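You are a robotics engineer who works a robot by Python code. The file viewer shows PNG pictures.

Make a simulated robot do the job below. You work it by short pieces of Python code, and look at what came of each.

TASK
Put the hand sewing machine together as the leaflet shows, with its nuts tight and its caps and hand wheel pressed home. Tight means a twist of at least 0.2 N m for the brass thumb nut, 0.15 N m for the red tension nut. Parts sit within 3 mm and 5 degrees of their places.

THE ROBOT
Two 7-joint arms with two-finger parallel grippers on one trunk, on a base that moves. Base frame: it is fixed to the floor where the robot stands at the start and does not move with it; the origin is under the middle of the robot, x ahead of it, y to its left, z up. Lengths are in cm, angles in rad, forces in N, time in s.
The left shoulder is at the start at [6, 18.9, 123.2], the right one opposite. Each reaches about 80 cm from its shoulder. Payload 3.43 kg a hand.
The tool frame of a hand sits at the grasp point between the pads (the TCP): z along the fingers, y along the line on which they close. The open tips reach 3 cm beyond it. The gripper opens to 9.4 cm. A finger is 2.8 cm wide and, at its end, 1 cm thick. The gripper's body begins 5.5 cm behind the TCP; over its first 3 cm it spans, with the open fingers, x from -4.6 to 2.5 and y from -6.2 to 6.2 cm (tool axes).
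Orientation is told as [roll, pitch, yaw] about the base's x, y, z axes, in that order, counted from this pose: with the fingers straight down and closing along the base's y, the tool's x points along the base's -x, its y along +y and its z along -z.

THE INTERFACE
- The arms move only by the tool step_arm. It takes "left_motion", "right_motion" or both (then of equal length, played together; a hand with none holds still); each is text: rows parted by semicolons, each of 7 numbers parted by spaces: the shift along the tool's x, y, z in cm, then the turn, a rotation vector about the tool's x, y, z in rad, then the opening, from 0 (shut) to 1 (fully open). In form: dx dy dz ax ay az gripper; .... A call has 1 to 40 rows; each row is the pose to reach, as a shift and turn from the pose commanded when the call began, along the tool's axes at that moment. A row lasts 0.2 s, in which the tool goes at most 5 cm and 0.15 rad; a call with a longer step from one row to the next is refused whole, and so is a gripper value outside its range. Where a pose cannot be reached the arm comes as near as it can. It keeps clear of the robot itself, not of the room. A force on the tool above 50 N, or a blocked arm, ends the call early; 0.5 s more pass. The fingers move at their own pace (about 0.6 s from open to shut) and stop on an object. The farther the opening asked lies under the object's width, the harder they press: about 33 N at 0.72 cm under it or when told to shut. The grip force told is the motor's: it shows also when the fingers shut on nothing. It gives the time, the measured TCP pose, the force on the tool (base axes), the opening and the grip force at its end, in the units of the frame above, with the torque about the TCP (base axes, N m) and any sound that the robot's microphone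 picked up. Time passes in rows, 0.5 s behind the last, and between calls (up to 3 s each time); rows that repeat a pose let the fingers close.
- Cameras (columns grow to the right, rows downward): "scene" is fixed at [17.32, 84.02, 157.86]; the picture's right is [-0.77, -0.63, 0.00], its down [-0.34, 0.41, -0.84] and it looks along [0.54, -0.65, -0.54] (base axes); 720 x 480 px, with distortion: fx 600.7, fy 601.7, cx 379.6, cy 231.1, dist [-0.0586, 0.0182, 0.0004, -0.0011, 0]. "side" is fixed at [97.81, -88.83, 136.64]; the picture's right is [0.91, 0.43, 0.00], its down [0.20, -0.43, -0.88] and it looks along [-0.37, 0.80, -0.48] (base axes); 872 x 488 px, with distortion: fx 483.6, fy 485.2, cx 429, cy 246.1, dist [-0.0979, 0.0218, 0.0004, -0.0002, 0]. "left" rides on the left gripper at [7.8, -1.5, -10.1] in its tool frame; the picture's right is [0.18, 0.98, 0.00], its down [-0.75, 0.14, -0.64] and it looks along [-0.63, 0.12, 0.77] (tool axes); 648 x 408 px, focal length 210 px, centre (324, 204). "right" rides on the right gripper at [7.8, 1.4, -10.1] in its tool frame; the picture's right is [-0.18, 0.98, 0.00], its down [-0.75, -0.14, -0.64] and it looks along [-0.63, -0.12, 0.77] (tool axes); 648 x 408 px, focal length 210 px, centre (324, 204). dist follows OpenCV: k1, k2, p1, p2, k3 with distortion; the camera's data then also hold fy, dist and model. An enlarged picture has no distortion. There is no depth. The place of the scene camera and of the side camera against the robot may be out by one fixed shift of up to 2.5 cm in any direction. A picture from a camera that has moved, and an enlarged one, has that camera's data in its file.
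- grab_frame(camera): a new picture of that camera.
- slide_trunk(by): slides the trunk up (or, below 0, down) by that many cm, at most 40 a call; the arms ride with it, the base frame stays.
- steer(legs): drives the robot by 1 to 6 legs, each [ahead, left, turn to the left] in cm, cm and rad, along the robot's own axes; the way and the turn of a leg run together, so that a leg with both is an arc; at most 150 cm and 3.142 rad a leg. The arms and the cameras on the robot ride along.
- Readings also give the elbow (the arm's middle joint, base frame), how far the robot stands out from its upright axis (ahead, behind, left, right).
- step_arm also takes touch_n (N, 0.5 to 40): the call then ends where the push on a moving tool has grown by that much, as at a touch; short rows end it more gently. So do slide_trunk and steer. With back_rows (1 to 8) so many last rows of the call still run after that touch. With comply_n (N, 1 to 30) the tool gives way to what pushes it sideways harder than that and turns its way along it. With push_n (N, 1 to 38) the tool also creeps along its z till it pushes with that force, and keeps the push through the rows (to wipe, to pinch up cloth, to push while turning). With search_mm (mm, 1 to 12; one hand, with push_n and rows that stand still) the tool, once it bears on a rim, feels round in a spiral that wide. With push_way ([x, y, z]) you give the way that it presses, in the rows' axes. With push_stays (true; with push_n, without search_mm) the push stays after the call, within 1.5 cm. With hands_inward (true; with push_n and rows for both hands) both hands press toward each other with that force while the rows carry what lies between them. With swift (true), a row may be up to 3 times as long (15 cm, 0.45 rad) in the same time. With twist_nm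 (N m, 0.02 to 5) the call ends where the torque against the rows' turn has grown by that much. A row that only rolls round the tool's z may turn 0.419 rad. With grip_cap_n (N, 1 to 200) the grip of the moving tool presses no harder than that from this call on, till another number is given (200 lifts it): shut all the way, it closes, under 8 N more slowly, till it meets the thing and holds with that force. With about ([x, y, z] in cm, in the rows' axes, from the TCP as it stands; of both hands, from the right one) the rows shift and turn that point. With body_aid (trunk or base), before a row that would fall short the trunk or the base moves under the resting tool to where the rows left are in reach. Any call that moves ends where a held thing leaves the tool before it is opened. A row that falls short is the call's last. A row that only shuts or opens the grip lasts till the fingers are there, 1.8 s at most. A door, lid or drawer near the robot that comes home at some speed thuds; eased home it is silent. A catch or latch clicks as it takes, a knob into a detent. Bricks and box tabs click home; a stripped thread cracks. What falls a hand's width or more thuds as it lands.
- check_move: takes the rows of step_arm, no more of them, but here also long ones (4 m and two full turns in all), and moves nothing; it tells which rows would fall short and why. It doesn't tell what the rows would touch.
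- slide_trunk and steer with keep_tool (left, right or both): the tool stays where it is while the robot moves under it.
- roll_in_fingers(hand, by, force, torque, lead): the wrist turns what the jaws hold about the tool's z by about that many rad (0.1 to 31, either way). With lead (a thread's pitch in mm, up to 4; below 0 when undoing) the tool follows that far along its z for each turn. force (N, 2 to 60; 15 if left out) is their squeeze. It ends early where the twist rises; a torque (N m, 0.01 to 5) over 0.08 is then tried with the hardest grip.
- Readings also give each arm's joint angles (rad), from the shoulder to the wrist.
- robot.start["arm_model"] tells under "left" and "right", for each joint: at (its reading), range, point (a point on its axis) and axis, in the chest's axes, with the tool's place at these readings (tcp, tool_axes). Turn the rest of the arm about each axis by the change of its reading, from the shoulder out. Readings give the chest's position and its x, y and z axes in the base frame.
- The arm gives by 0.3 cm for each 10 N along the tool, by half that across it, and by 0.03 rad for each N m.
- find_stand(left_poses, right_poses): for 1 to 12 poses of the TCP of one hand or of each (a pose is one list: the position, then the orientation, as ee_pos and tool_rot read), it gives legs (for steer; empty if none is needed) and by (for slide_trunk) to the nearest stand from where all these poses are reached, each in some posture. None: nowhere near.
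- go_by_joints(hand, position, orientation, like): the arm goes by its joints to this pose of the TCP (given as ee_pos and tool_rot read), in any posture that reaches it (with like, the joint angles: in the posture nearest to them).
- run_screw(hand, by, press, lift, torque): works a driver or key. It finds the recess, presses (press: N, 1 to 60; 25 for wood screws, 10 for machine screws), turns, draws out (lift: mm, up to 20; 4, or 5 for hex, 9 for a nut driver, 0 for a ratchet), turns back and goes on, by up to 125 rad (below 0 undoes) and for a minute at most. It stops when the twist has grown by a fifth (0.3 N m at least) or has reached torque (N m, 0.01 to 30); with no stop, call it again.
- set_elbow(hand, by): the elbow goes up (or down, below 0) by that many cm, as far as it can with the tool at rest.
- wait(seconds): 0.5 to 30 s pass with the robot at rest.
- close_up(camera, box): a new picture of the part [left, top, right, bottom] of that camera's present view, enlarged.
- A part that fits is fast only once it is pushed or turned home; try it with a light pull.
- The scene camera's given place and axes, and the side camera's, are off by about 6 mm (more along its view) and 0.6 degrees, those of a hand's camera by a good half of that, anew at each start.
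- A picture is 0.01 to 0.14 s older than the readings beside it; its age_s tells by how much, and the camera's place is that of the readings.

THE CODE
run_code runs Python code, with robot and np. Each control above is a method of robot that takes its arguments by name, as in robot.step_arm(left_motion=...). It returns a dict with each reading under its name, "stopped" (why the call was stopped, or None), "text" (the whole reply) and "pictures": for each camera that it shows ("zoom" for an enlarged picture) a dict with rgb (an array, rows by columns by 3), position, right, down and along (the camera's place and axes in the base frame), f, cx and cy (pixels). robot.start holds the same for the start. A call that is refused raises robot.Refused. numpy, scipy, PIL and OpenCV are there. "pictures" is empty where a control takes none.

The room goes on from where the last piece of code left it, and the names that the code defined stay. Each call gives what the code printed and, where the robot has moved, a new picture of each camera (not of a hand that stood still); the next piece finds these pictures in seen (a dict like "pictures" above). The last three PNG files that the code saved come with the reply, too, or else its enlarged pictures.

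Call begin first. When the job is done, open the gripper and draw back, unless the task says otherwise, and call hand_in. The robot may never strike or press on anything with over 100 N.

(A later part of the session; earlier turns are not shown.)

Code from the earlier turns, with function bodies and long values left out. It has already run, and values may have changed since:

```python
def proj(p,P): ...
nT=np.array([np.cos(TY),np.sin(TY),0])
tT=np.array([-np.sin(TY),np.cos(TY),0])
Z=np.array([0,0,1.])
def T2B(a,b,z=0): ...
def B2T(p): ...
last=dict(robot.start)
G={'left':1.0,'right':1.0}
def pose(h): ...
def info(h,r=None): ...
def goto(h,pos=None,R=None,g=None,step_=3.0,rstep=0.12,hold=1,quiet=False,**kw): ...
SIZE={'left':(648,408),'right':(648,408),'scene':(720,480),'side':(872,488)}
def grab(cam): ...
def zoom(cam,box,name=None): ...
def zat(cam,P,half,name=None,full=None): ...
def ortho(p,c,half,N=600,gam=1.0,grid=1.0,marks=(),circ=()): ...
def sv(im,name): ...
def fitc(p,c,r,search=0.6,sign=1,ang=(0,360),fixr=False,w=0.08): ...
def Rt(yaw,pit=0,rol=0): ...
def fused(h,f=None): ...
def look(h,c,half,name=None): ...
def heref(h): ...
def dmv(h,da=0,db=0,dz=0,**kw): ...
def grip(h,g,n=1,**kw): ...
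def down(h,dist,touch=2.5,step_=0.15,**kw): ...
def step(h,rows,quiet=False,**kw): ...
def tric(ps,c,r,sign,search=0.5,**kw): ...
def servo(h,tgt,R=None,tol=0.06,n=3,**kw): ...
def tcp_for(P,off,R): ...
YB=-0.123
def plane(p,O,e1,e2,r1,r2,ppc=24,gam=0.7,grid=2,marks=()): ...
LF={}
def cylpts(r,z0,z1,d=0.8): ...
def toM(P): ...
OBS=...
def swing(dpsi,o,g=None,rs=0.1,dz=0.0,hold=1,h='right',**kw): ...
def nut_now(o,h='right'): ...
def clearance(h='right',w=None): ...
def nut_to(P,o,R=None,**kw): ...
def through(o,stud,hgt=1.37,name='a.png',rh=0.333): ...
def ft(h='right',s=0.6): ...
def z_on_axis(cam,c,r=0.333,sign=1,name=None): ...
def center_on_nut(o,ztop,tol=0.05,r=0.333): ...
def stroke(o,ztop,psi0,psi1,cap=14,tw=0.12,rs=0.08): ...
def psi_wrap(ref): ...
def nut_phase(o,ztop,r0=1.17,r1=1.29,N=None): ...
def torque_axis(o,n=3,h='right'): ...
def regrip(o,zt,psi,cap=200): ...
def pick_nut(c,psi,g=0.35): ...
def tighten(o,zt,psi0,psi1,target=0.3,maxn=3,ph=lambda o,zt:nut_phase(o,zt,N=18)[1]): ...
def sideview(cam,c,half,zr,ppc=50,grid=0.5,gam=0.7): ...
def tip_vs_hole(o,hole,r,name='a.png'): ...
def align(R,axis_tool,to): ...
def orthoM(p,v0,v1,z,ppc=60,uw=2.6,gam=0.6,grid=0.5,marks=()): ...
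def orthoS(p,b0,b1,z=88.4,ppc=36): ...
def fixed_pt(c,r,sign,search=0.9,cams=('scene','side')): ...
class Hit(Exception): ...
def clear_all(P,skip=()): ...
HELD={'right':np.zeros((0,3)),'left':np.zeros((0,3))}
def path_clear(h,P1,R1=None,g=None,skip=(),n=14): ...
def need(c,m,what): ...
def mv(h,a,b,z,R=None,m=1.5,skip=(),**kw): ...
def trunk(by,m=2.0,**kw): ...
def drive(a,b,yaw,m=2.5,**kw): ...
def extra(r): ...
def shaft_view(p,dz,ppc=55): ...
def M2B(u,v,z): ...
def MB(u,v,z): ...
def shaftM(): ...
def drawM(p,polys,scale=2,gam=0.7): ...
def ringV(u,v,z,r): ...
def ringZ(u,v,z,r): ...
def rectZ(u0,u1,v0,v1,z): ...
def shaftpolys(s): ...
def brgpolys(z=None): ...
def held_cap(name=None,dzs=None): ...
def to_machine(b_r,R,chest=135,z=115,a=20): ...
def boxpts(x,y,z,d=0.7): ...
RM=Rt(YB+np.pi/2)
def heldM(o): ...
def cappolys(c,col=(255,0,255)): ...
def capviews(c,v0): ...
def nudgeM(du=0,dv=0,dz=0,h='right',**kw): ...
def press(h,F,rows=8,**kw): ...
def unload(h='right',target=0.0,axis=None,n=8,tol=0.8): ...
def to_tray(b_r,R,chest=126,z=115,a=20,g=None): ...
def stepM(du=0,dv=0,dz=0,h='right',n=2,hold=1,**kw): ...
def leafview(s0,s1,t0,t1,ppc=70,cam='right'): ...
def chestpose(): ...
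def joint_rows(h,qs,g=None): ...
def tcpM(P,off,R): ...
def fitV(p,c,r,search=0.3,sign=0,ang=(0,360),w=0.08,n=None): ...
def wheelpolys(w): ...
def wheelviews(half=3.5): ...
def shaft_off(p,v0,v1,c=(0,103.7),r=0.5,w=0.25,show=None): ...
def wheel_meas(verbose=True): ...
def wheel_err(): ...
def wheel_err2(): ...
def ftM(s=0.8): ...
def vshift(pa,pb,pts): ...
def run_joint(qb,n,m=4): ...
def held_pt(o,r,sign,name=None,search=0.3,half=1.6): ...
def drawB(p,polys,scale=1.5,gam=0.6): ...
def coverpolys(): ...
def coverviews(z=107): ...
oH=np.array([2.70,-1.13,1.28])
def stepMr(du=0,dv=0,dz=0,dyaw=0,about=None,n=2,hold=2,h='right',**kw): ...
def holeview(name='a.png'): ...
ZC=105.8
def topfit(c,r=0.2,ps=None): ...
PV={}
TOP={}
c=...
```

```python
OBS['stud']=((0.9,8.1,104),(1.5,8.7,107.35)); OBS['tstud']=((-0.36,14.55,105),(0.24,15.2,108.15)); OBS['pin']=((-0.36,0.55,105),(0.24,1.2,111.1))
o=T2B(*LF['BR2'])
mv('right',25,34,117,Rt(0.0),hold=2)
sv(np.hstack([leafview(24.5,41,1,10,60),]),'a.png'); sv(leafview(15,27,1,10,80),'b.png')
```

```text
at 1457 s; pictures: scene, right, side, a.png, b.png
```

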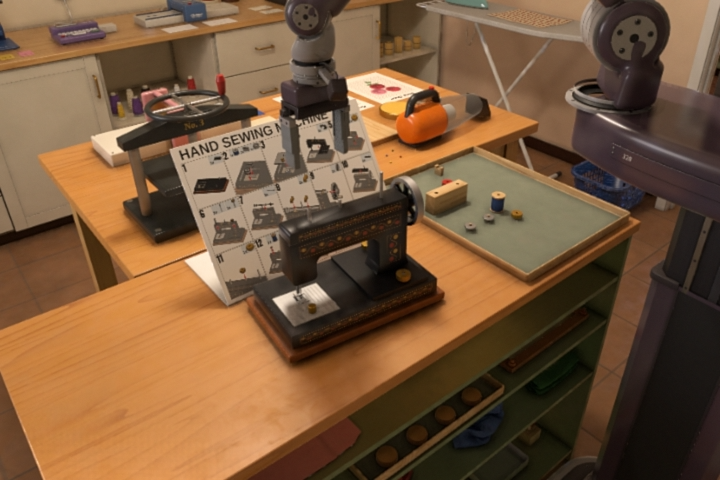

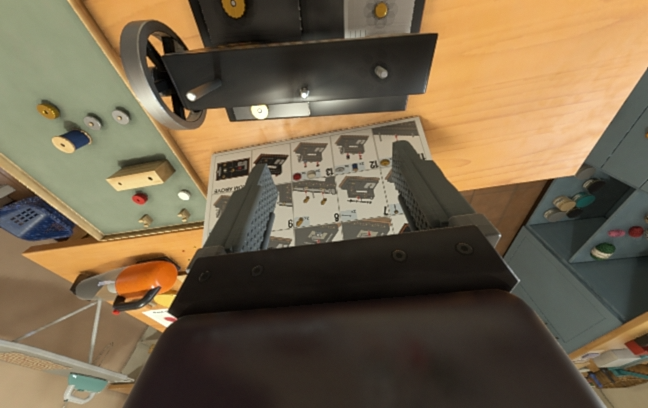

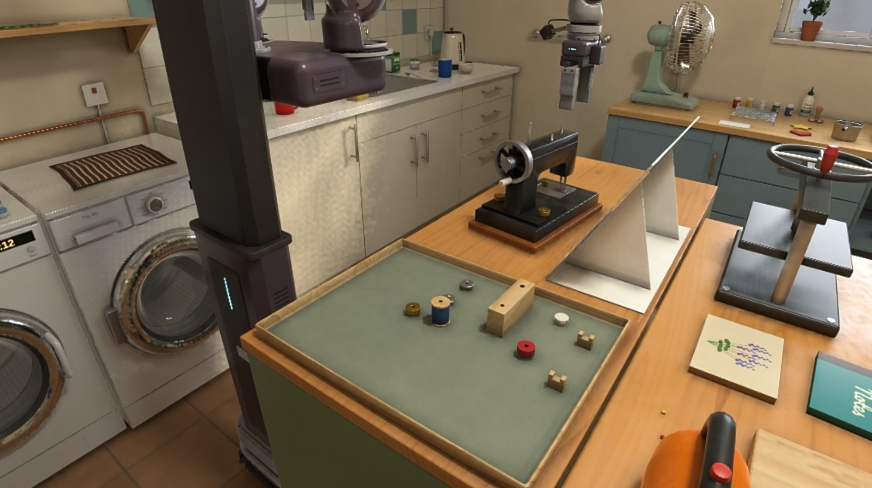

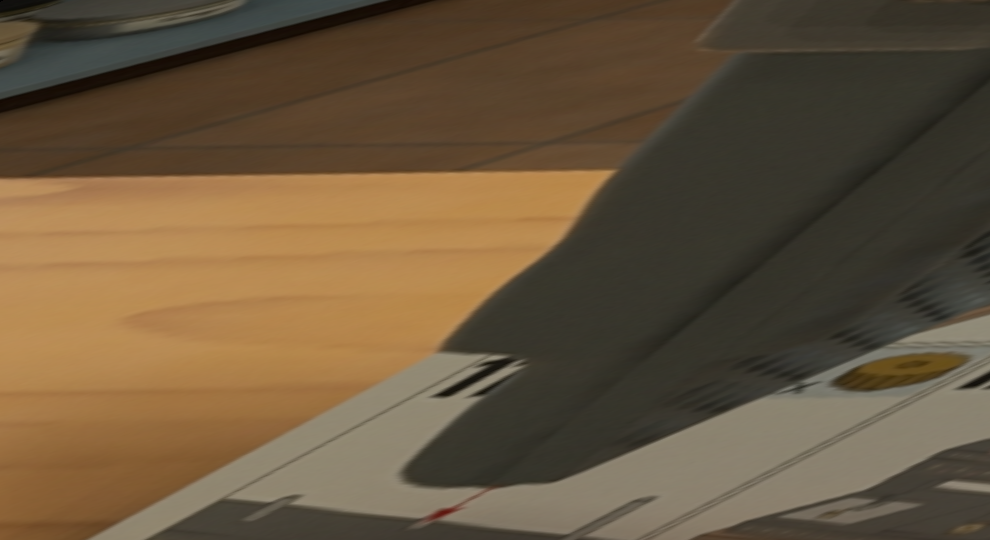

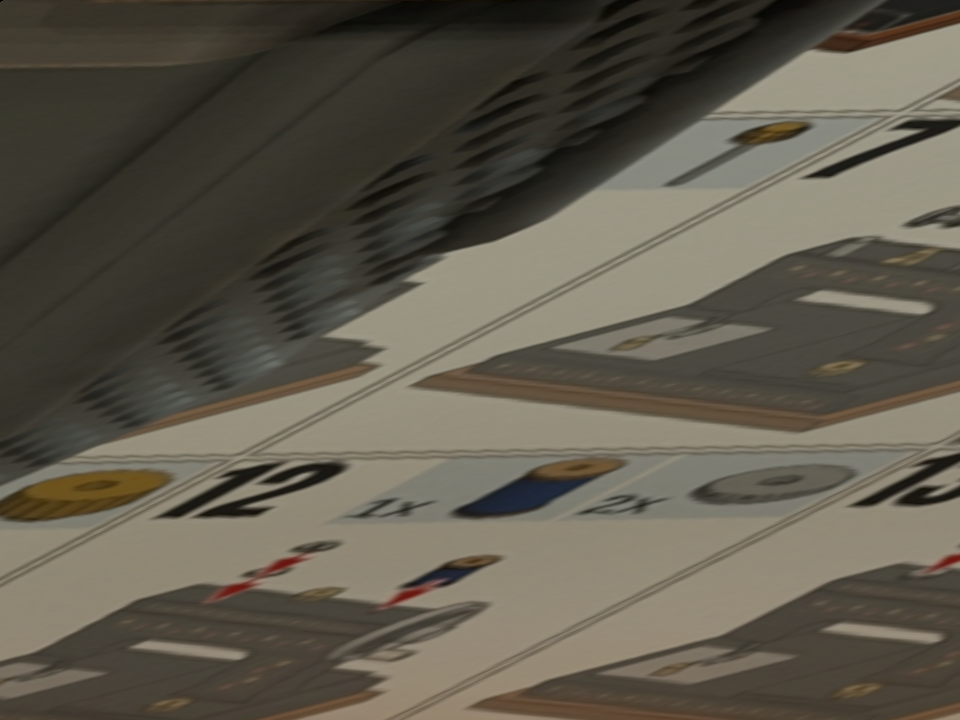

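```python
LO=T2B(*LF['BR2']); LE1=T2B(*LF['BL'])-LO; LE2=T2B(*LF['TR'])-LO; LE1/=np.linalg.norm(LE1); LE2-=LE1*(LE2@LE1); LE2/=np.linalg.norm(LE2)
def leafview(s0,s1,t0,t1,ppc=70,cam='right'):
    f=grab(cam); pts=np.array([LO+LE1*s+LE2*t for s in (s0,s1) for t in (t0,t1)]); uv=proj(f,pts); W,H=SIZE[cam]
    lo=np.clip(uv.min(0),0,[W,H]); hi=np.clip(uv.max(0),0,[W,H]); cc=(lo+hi)/2; s=min(1,max((hi[0]-lo[0])/W,(hi[1]-lo[1])/H,1/6)); w,h=W*s,H*s
    l=np.clip(cc[0]-w/2,0,W-w); t=np.clip(cc[1]-h/2,0,H-h); p=zoom(cam,[l,t,l+w,t+h])
    return plane(p,LO,-LE1,-LE2,(-s1,-s0),(-t1,-t0),ppc,0.9,100)
sv(leafview(16,34,1,10,70),'b.png')
to_tray(-52,Rt(0.3),chest=124,z=117,g=3.4/9.4)
cN=np.array([19.5,-15.69,87.72])
mv('right',cN[0],cN[1],95,Rt(0.0),hold=2,m=0.8)
p=look('right',cN,2.2); f=fitc(p,cN,0.333,0.4,1); print(f,heref('right'),last['right_joint angles'])
pn=p; cN=tric([p,zat('side',T2B(*cN),1.5),zat('scene',T2B(*cN),1.5)],(f[0],f[1],87.72),0.333,1,search=0.3)
sv(ortho(p,cN,2.2,500,0.8,0.5,circ=[f[:3]]),'a.png')
```

```text
robot at [-25.905 -52.017] 1.372 None
chest 124.12 None
[ 19.535 -15.66    0.338   0.004   0.997] [ 19.679 -15.592  94.678] [0.724, 0.691, 0.529, 1.504, 0.002, 0.414, 0.846]
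[ 19.508 -15.706  87.663] res [0.065 0.02  0.057] r [np.float64(0.339), np.float64(0.33), np.float64(0.324)] score [np.float64(1.0), np.float64(0.99), np.float64(0.97)]
at 1466 s; pictures: scene, right, left, side, b.png, a.png
```

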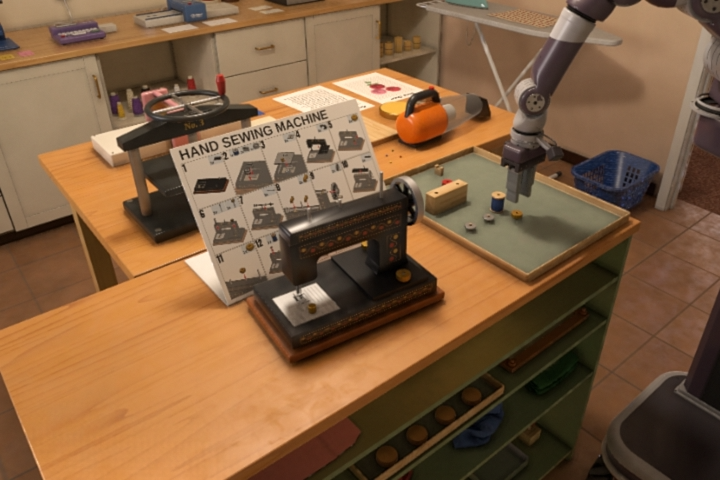

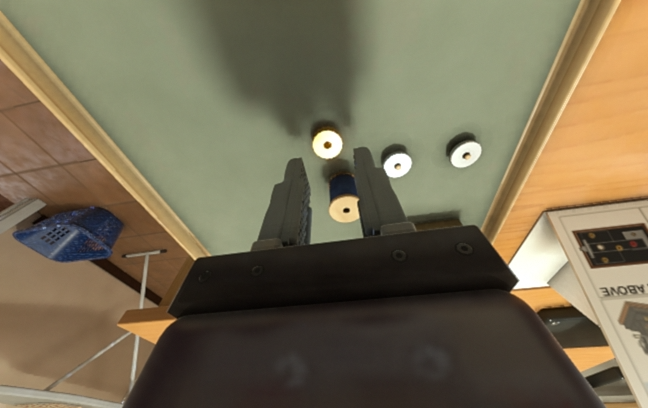

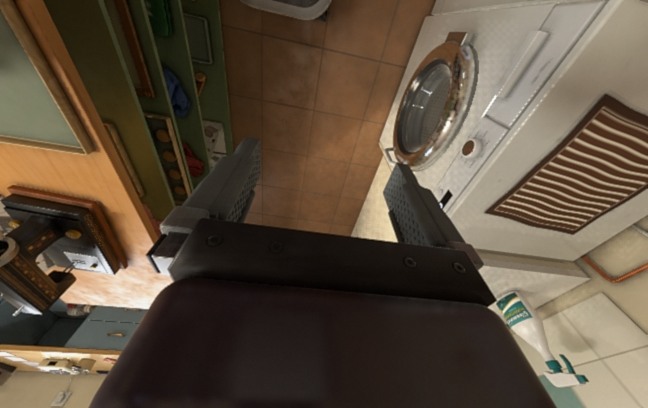

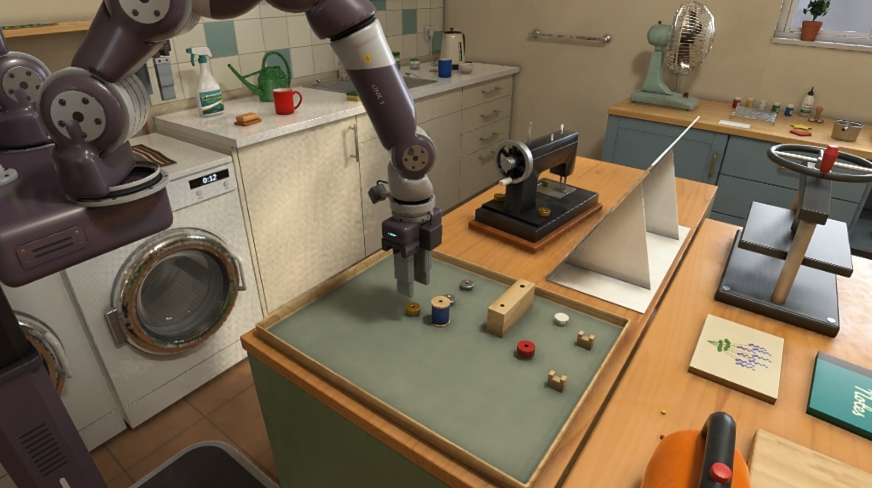

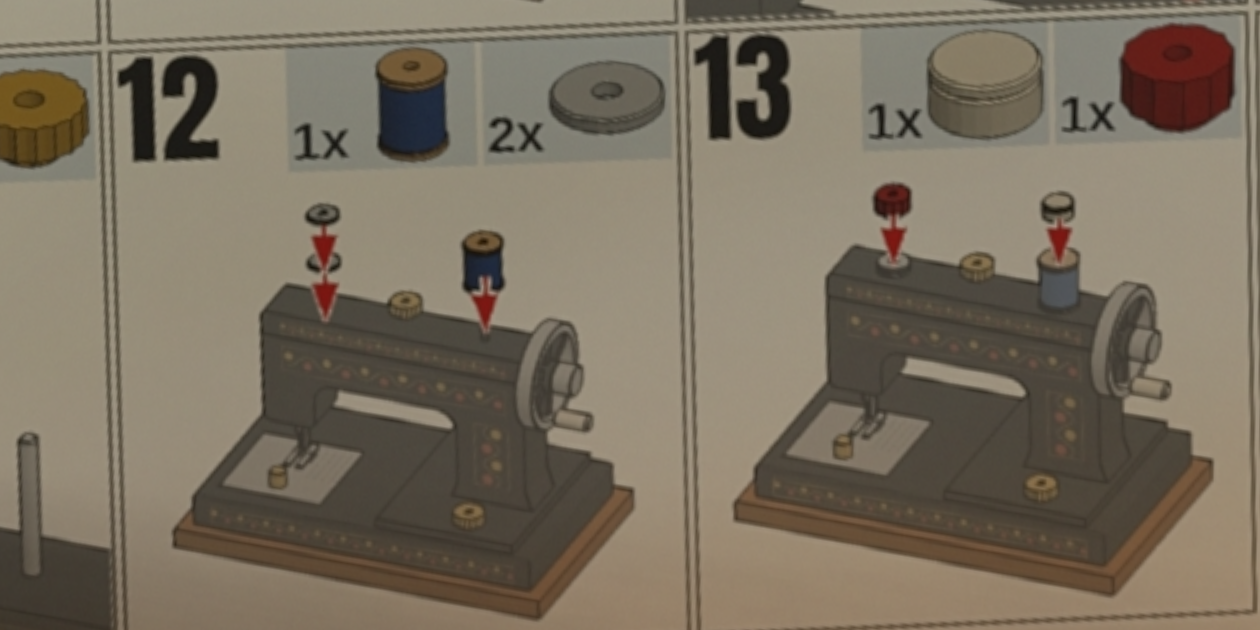

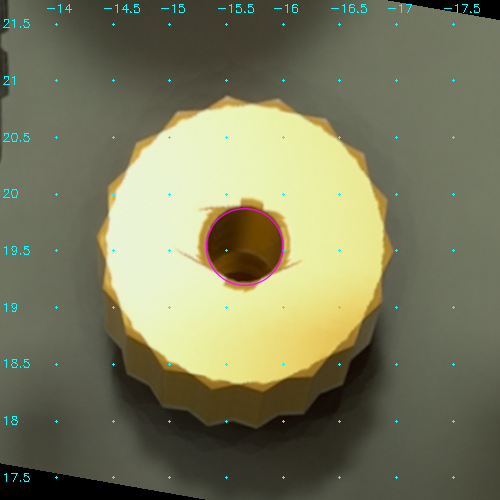

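```python
def pick_round(c,ztip,R,cap=200,lift=5):
    tg=tcp_for((c[0],c[1],ztip),(0,0.05,3.0),R)
    servo('right',(tg[0],tg[1],c[2]+3.6),R)
    r=down('right',heref('right')[2]-tg[2],touch=3,step_=0.2); assert not r['stopped']
    e=np.array(tg)-heref('right')
    if np.linalg.norm(e[:2])>0.1 or abs(e[2])>0.08: servo('right',tg,touch_n=3)
    grip('right',0,n=2,grip_cap_n=min(cap,10))
    if cap>10: grip('right',0,n=2,grip_cap_n=cap)
    zg=heref('right')[2]
    dmv('right',dz=1.5,step_=0.3,hold=0); dmv('right',dz=lift-1.5,step_=1.5,hold=2); info('right')
    return zg-c[2]
dzN=pick_round((19.52,-15.68,87.7),86.72,Rt(0.0))
oN=held_pt((0,0.05,dzN),0.335,1,'a.png')
HELD['right']=cylpts(1.3,dzN,dzN+1.35,0.45)
to_machine(-6,RM,chest=136,z=118)
def approach(o,top,hgt,R,gap=1.0):
    tg=tcpM((top[0],top[1],top[2]+hgt+4),o,R); mv('right',*tg,R,hold=0,m=1.0)
    tg=tcpM((top[0],top[1],top[2]+hgt+gap),o,R); mv('right',*tg,R,hold=1,m=0.3,step_=1.0); servo('right',tg,R)
def stud_vs(o,top,name='b.png',rs=0.2):
    c=M2B(*top); p=look('right',(c[0],c[1],c[2]+0.8),2.0); pf,R=p['pose']; f=fitc(p,c,rs,0.35,-1); s=toM(T2B(f[0],f[1],c[2])); h=toM(pf+R@o)
    print('stud',s,f[2:],'held',h,'diff',s[:2]-h[:2])
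    sv(drawM(p,[(ringZ(*s,rs),(0,255,0)),(ringZ(*h,0.335),(255,0,255)),(ringZ(h[0],h[1],top[2],0.335),(255,0,255))],1.5),name); return s[:2]-h[:2],f[4]
approach(oN,TOP['stud'],1.37,RM,gap=2.6)
d,sc=stud_vs(oN,TOP['stud']); print(last['right_joint angles'])
```

```text
servo [ 19.533 -15.748  91.337] err [ 0.013 -0.018  0.037]
at [ 19.564 -15.706  89.863] F [-0.4, 0.4, 0.1] free
servo [ 19.57  -15.782  89.573] err [ 0.05  -0.052 -0.147]
right pos [66.85, -29.6, 89.66] rpy [0.001, 0.002, -0.198] F [-0.9, -0.7, 1.0] M [0.03, -0.02, -0.02] w 2.47 gf 8.6 stop: None
right pos [66.85, -29.6, 89.66] rpy [0.001, 0.0, -0.198] F [0.5, 1.2, 1.3] M [-0.03, -0.05, -0.02] w 2.44 gf 32.1 stop: None
right pos [66.89, -29.75, 94.56] rpy [0.001, 0.002, -0.198] F [-0.4, 0.3, -0.8] M [0.0, -0.01, 0.02] w 2.44 gf 31.7 stop: None
held [0.063 0.027 1.899] [0.337 0.001 0.965]
chest 135.85 None
robot at [-25.752  -6.387] 1.366 None
servo [ 21.28   32.615 113.157] err [-0.036  0.031 -0.019]
stud [  1.224   8.411 107.308] [0.222 0.008 0.579] held [  1.183   8.436 111.259] diff [ 0.041 -0.025]
[0.696, 0.614, 0.445, 1.454, -0.003, 0.625, -0.574]
at 1490 s; pictures: scene, right, left, side, a.png, b.png
```

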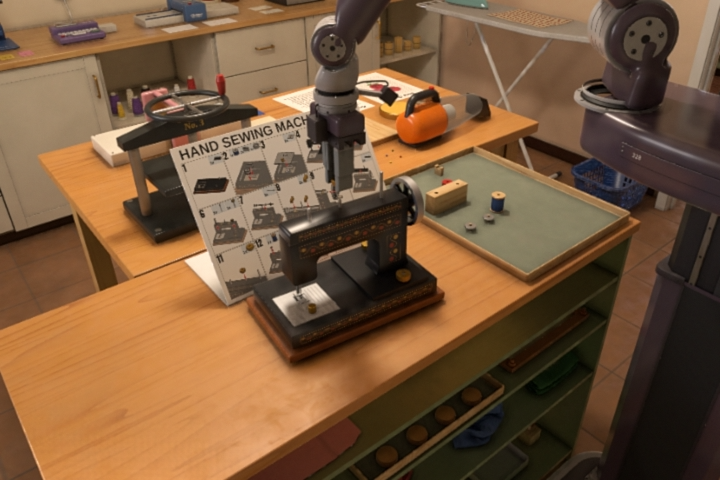

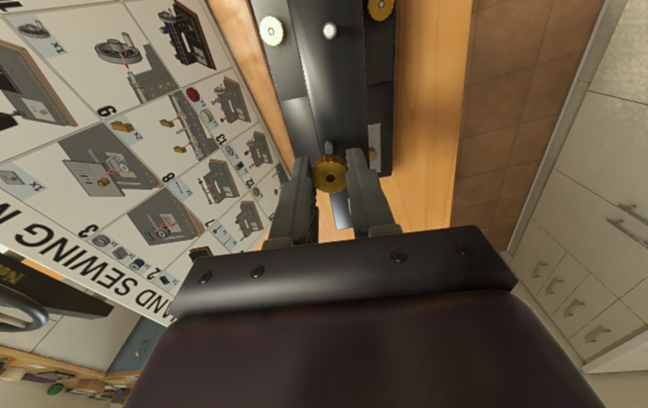

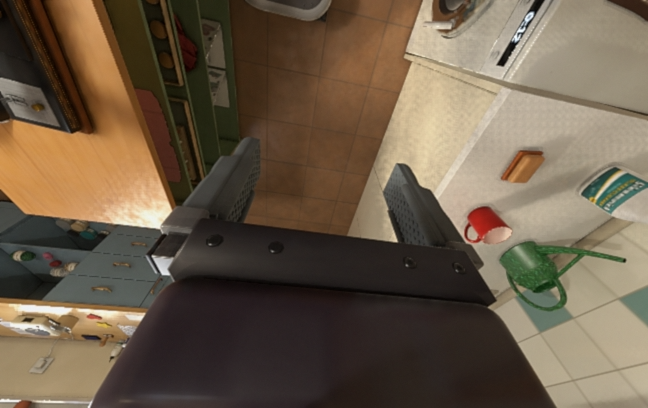

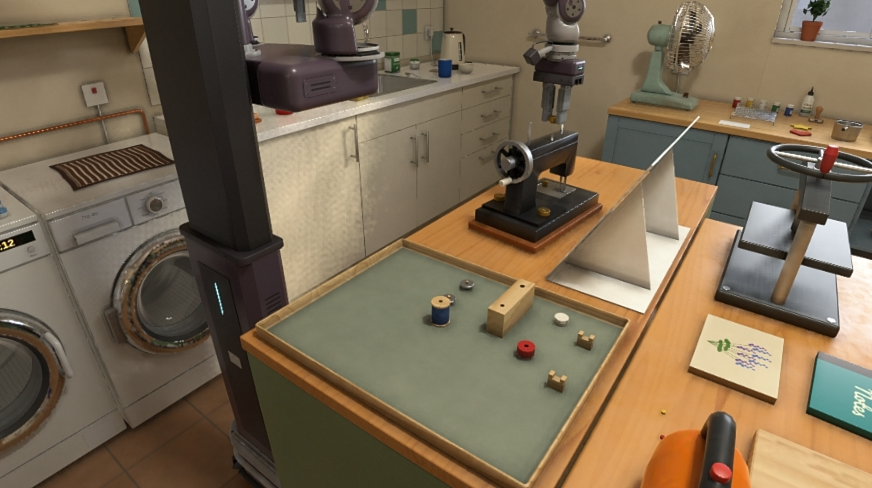

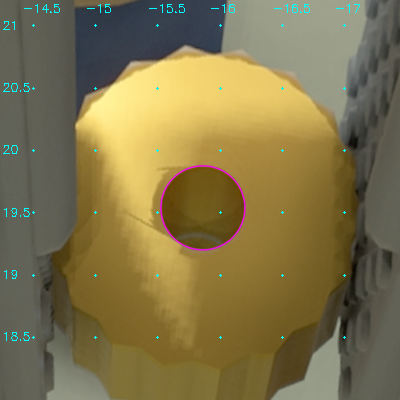

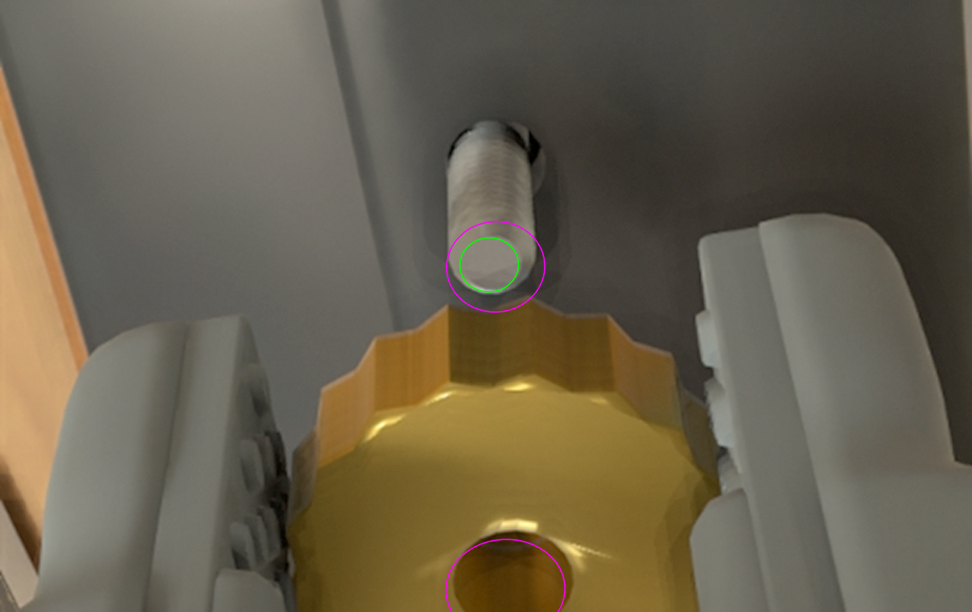

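```python
r=stepM(d[0],d[1],-2.2,n=12,hold=1,touch_n=3)
print(heldM(oN))
r=down('right',2.0,touch=2.5,step_=0.06)
h=heldM(oN); print(h,ftM())
p=look('right',M2B(*h),1.6,'a.png'); zat('side',MB(*h),2.5,'b.png'); zat('scene',MB(*h),2.5,'c.png')
```

```text
[  1.212   8.434 108.948]
  stop: stopped in row 16 (right hand): the force on the tool changed by as much as was asked; the
at [ 21.257  32.652 110.137] F [-0.4, -0.9, -0.3] touched
[  1.156   8.469 108.238] (array([ 0.155,  0.041, -0.54 ]), array([ 0.041,  0.003, -0.03 ]))
at 1498 s; pictures: scene, right, side, a.png, b.png, c.png
```

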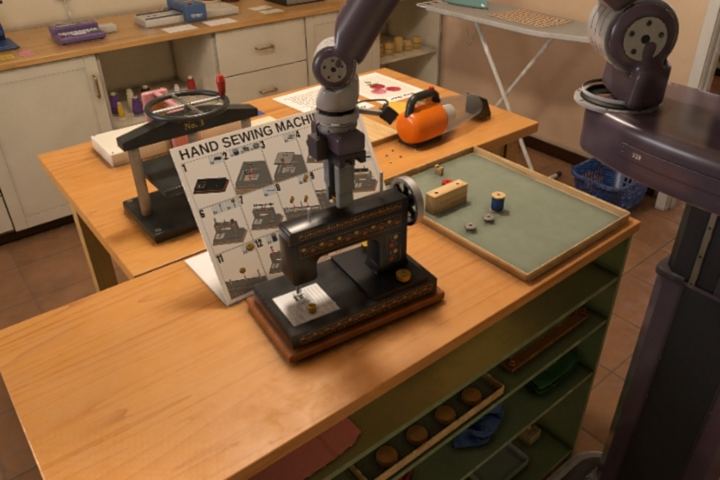

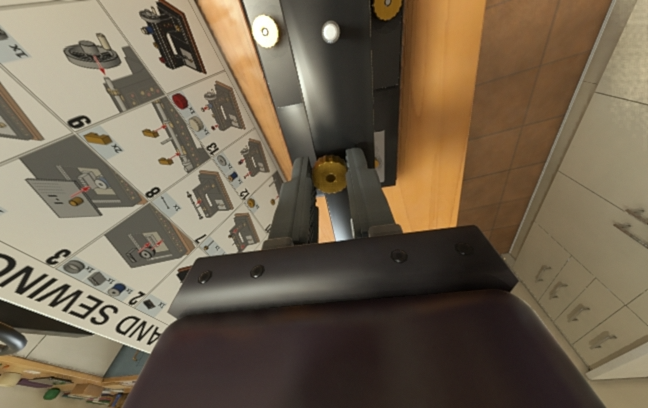

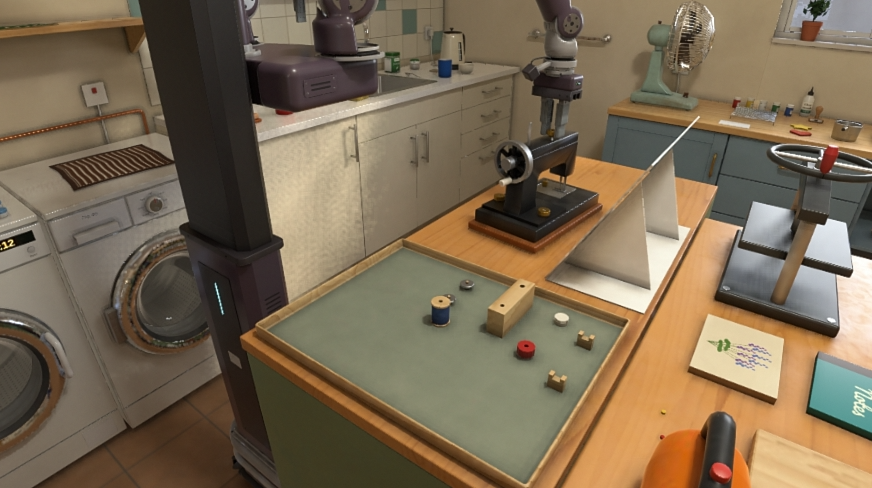

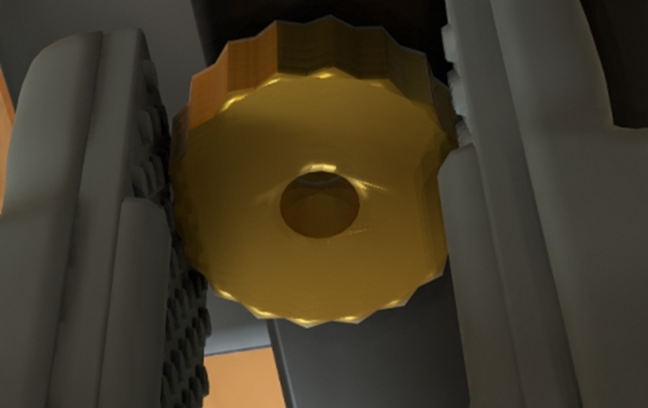

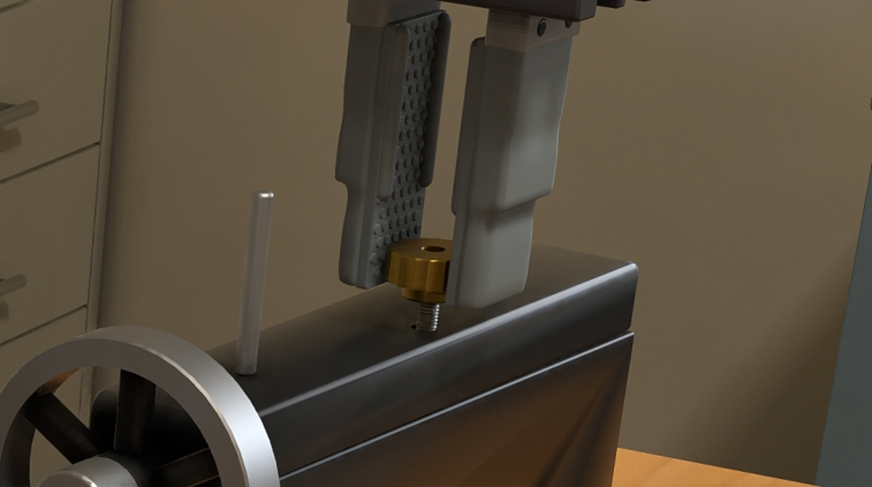

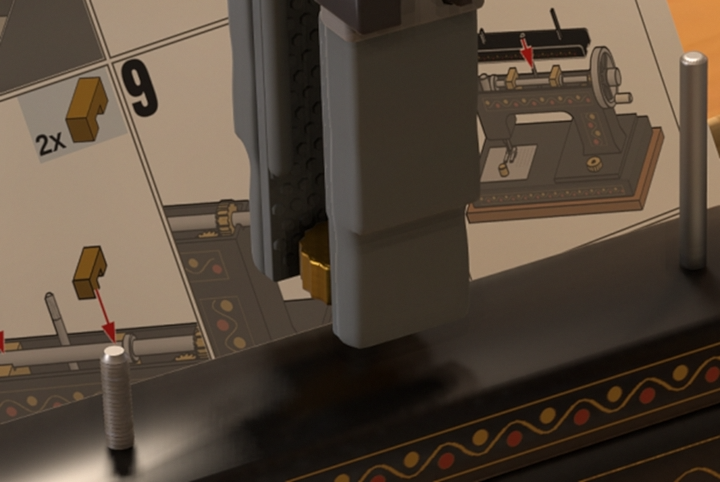

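```python
r=down('right',0.8,touch=3.5,step_=0.04)
h=heldM(oN); print(h,ftM())
zat('side',MB(*h),2.5,'b.png')
```

```text
stop: stopped in row 15 (right hand): the force on the tool changed by as much as was asked; the
at [ 21.375  32.507 109.571] F [1.0, 0.7, -1.2] touched
[  1.29    8.342 107.672] (array([ 2.017, -0.171, -0.89 ]), array([ 0.003, -0.009,  0.01 ]))
at 1502 s; pictures: scene, right, side, b.png
```

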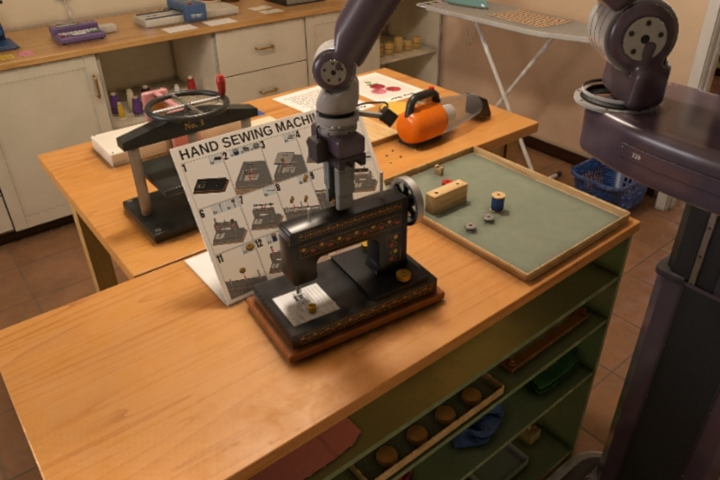

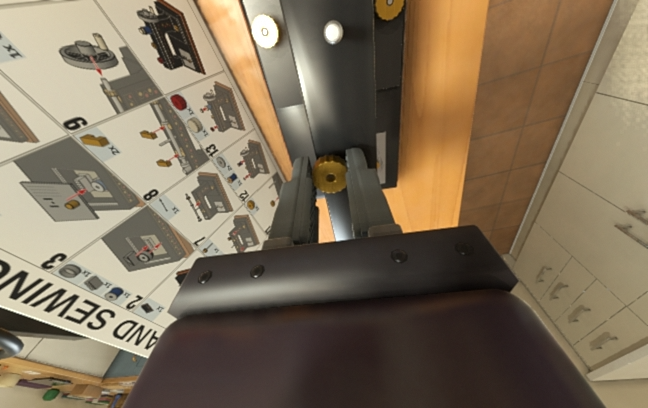

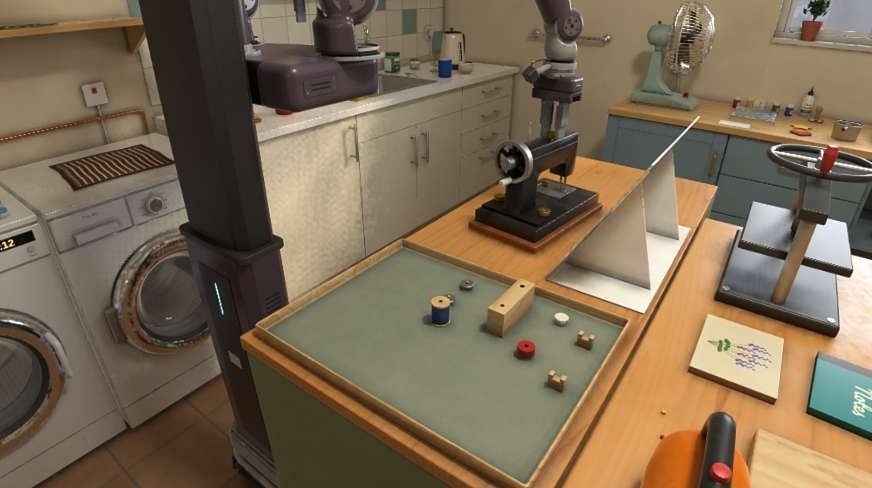

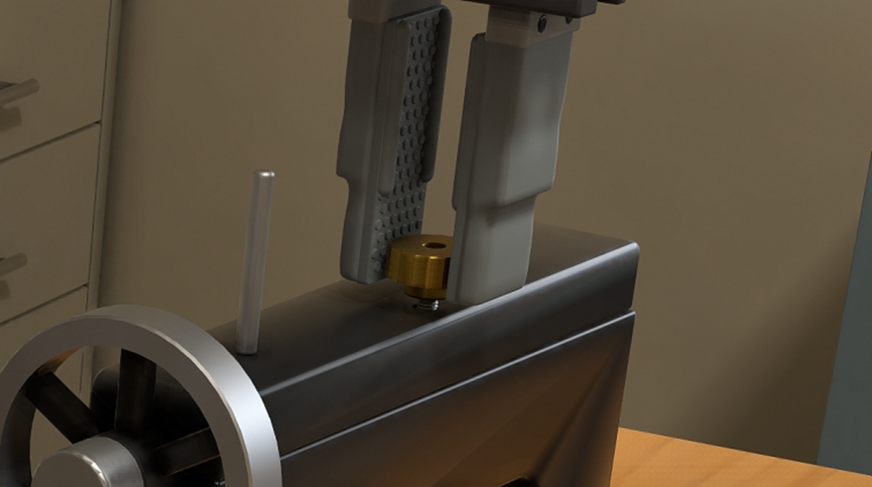

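```python
stepM(0.03,0,0)
print(ftM())
r=down('right',0.5,touch=3.5,step_=0.04)
h=heldM(oN); print(h,ftM())
r=press('right',3,rows=5); print(heldM(oN))
zat('side',MB(*h),2.5,'b.png')
```

```text
(array([-0.57 , -1.897, -1.45 ]), array([-0.041,  0.06 , -0.01 ]))
  stop: stopped in row 3 (right hand): the force on the tool changed by as much as was asked; the 
at [ 21.37   32.511 109.571] F [-2.0, -1.3, 1.6] touched
[  1.281   8.343 107.672] (array([-0.753, -2.264,  1.01 ]), array([0.   , 0.063, 0.02 ]))
press 3 at [ 21.281  32.593 109.597] F [-0.1, -3.9, 0.4] w 2.39
[  1.175   8.415 107.699]
at 1507 s; pictures: scene, side, b.png
```

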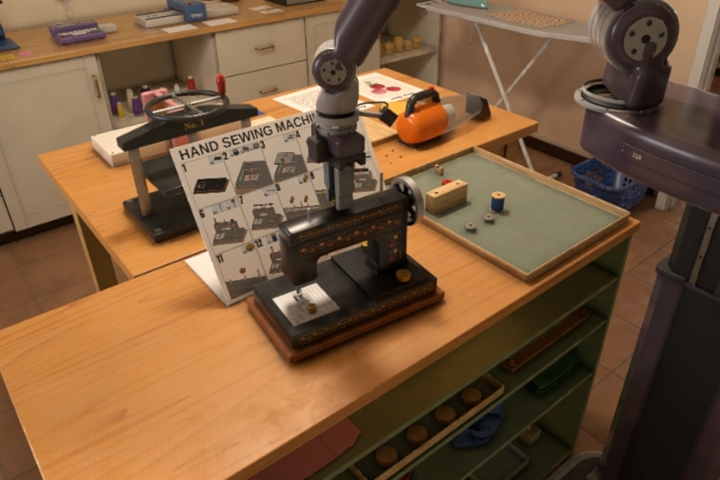

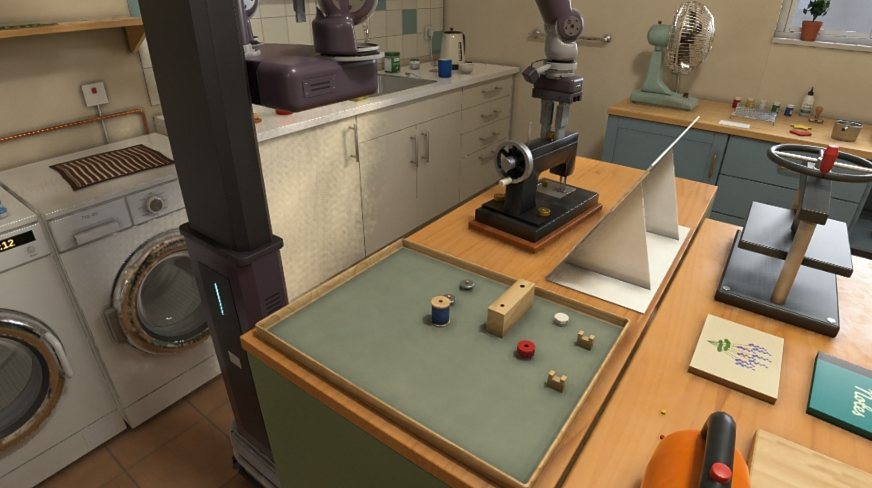

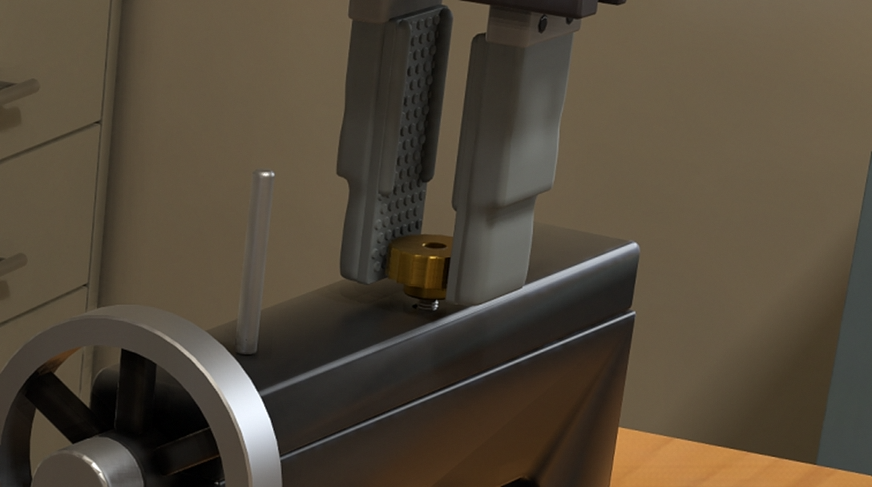

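```python
def j7(): return last['right_joint angles'][6]
def vturn(ang,o,lead=0.1,rs=0.14,hold=1,g=None,**kw):
    "turn about the vertical through tool point o; ang>0 = clockwise from above"
    R=pose('right')[1]; ax=R.T@(-Z); out=None
    parts=int(np.ceil(abs(ang)/2.8))
    for k in range(parts):
        a=ang/parts; n=int(np.ceil(abs(a)/rs)); R=pose('right')[1]; ax=R.T@(-Z)
        rows=[list(ax*lead*a/(2*np.pi)*i/n)+list(ax*a*i/n)+[G['right'] if g is None else g] for i in range(1,n+1)]
        out=step('right',rows+[rows[-1]]*(hold if k==parts-1 else 0),quiet=True,about=[float(x) for x in o],**kw)
        if out['stopped']: break
    return out
def level(R):
    return align(R,(0,0,1),-Z)
def vcenter(o,ztop,rh=0.335,sign=0,tol=0.05):
    "put tool point o on the nut's top centre (one picture)"
    for i in range(3):
        pf,R,_=fused('right'); t=B2T(pf+R@o); p=look('right',(t[0],t[1],ztop),1.6); pf,R=p['pose']; t=B2T(pf+R@o)
        f=fitc(p,(t[0],t[1],ztop),rh,0.35,sign); e=np.array([f[0]-t[0],f[1]-t[1],ztop-t[2]])
        if f[4]<0.45 or np.linalg.norm(e[:2])>0.45: print('bad fit',f); return None
        if np.linalg.norm(e[:2])<tol+0.025*i and abs(e[2])<0.1+0.03*i: break
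        goto('right',pose('right')[0]+0.85*(e[0]*nT+e[1]*tT+e[2]*Z),level(R),hold=1,quiet=True)
    return e
def ztop_side(cxy,z0,rh=0.335,cam='side'):
    return z_on_axis(cam,(cxy[0],cxy[1],z0),rh,1)
sB=M2B(*TOP['stud'])
grip('right',0.1,1,quiet=True,grip_cap_n=14)
print(ftM())
r=vturn(2.6-j7(),oN,twist_nm=0.12); print(j7(),heldM(oN),ftM(),r['right_gripper_width'])
turned=2.6+0.574
grip('right',3.3/9.4,1,quiet=True)
r=vturn(-2.6-j7(),oN,lead=0); print(j7(),heldM(oN))
e=vcenter(oN,107.63); print(e)
zat('side',MB(*TOP['stud']),2.5,'b.png'); p=look('right',M2B(*heldM(oN)),2,'a.png')
```

```text
(array([-0.703, -2.036,  0.86 ]), array([-0.044,  0.07 , -0.02 ]))
2.601 [  1.27    8.409 107.659] (array([ 2.941, -0.443,  3.46 ]), array([ 0.044, -0.006, -0.01 ])) 2.44
-2.601 [  1.239   8.564 107.696]
[-0.058 -0.011  0.063]
at 1525 s; pictures: scene, right, side, b.png, a.png
```

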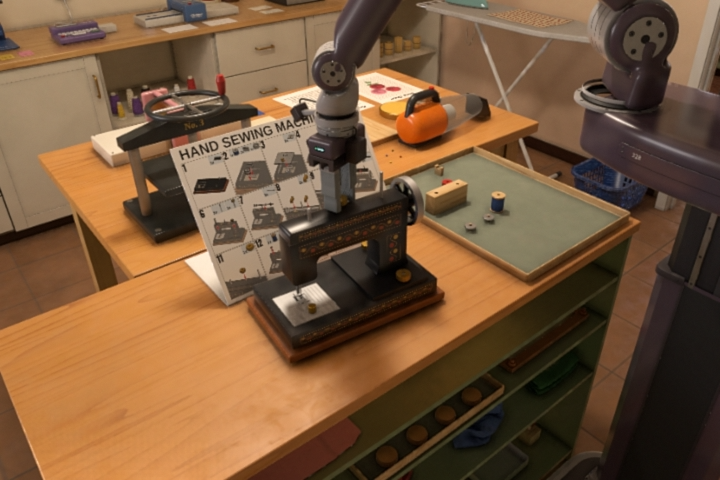

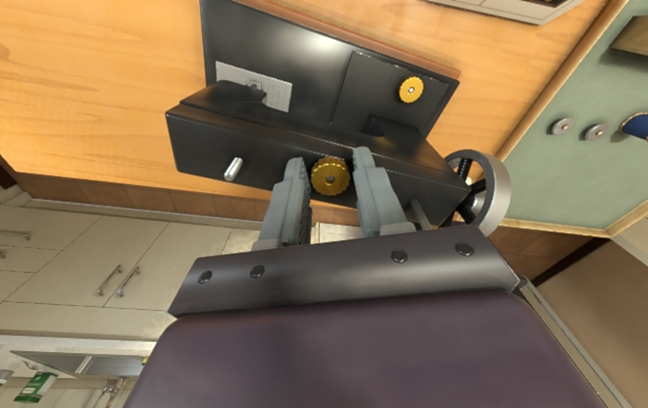

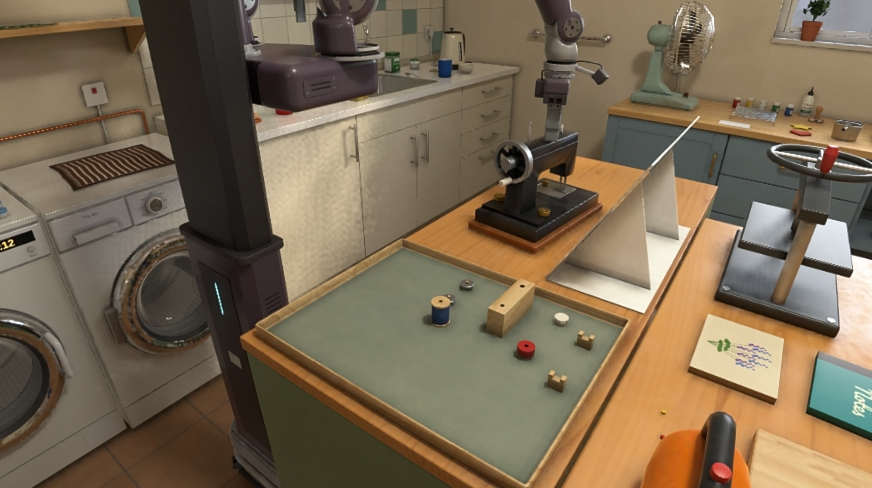

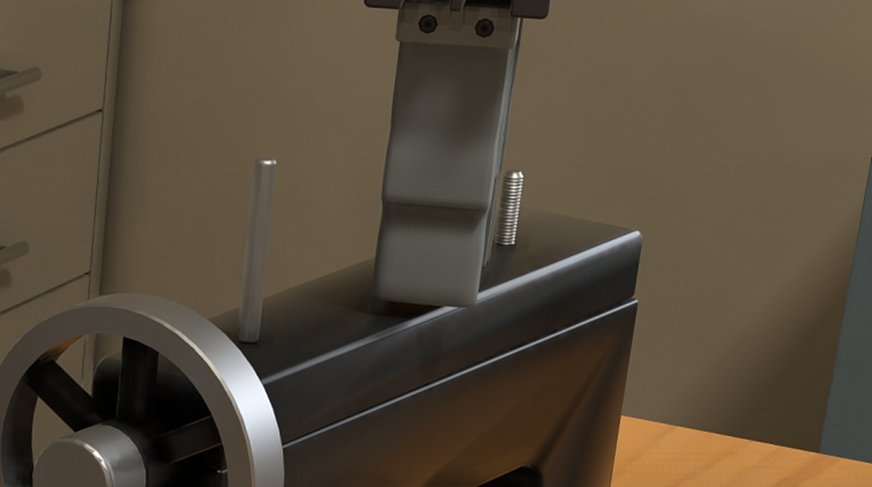

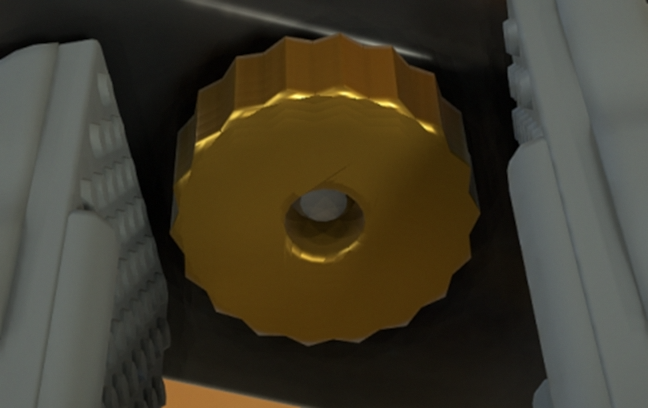

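```python
def vstroke(o,z0,turned,cap=14,tw=0.1,rh=0.335,w_open=3.3,lead=0.1,sign=0):
    zt=z0-lead*turned/(2*np.pi)
    if j7()>-2.4:
        grip('right',w_open/9.4,1,quiet=True); vturn(-2.6-j7(),o,lead=0)
    e=vcenter(o,zt,rh,sign)
    if e is None: raise Hit('no fit')
    grip('right',0.1,1,quiet=True,grip_cap_n=cap); a0=j7()
    r=vturn(2.6-a0,o,lead=lead,twist_nm=tw); turned+=j7()-a0
    F,M=ftM(0.5); print('turned %.2f rev'%(turned/2/np.pi),'z %.2f'%heldM(o)[2],'F',F,'Mz %.2f'%M[2],'w',last['right_gripper_width'])
    return turned,r['stopped']
for k in range(6):
    turned,st_=vstroke(oN,107.68,turned)
    if st_: break
zat('side',MB(*TOP['stud']),2.5,'b.png'); p=look('right',M2B(*heldM(oN)),2,'a.png'); zat('scene',MB(*TOP['stud']),2.5,'c.png')
```

```text
turned 1.33 rev z 107.55 F [-1.213  3.801  0.03 ] Mz 0.00 w 2.4
turned 2.15 rev z 107.44 F [-1.82   7.078 -0.05 ] Mz -0.02 w 2.44
turned 2.97 rev z 107.39 F [ 1.283 -2.714 -0.01 ] Mz 0.02 w 2.44
turned 3.80 rev z 107.37 F [-3.264 -0.138  1.07 ] Mz 0.01 w 2.43
  stop: stopped in row 14 (right hand): the torque grew by the amount asked; the commanded pose is
turned 4.07 rev z 107.38 F [0.174 1.344 1.55 ] Mz -0.05 w 2.46
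at 1610 s; pictures: scene, right, side, b.png, a.png, c.png
```

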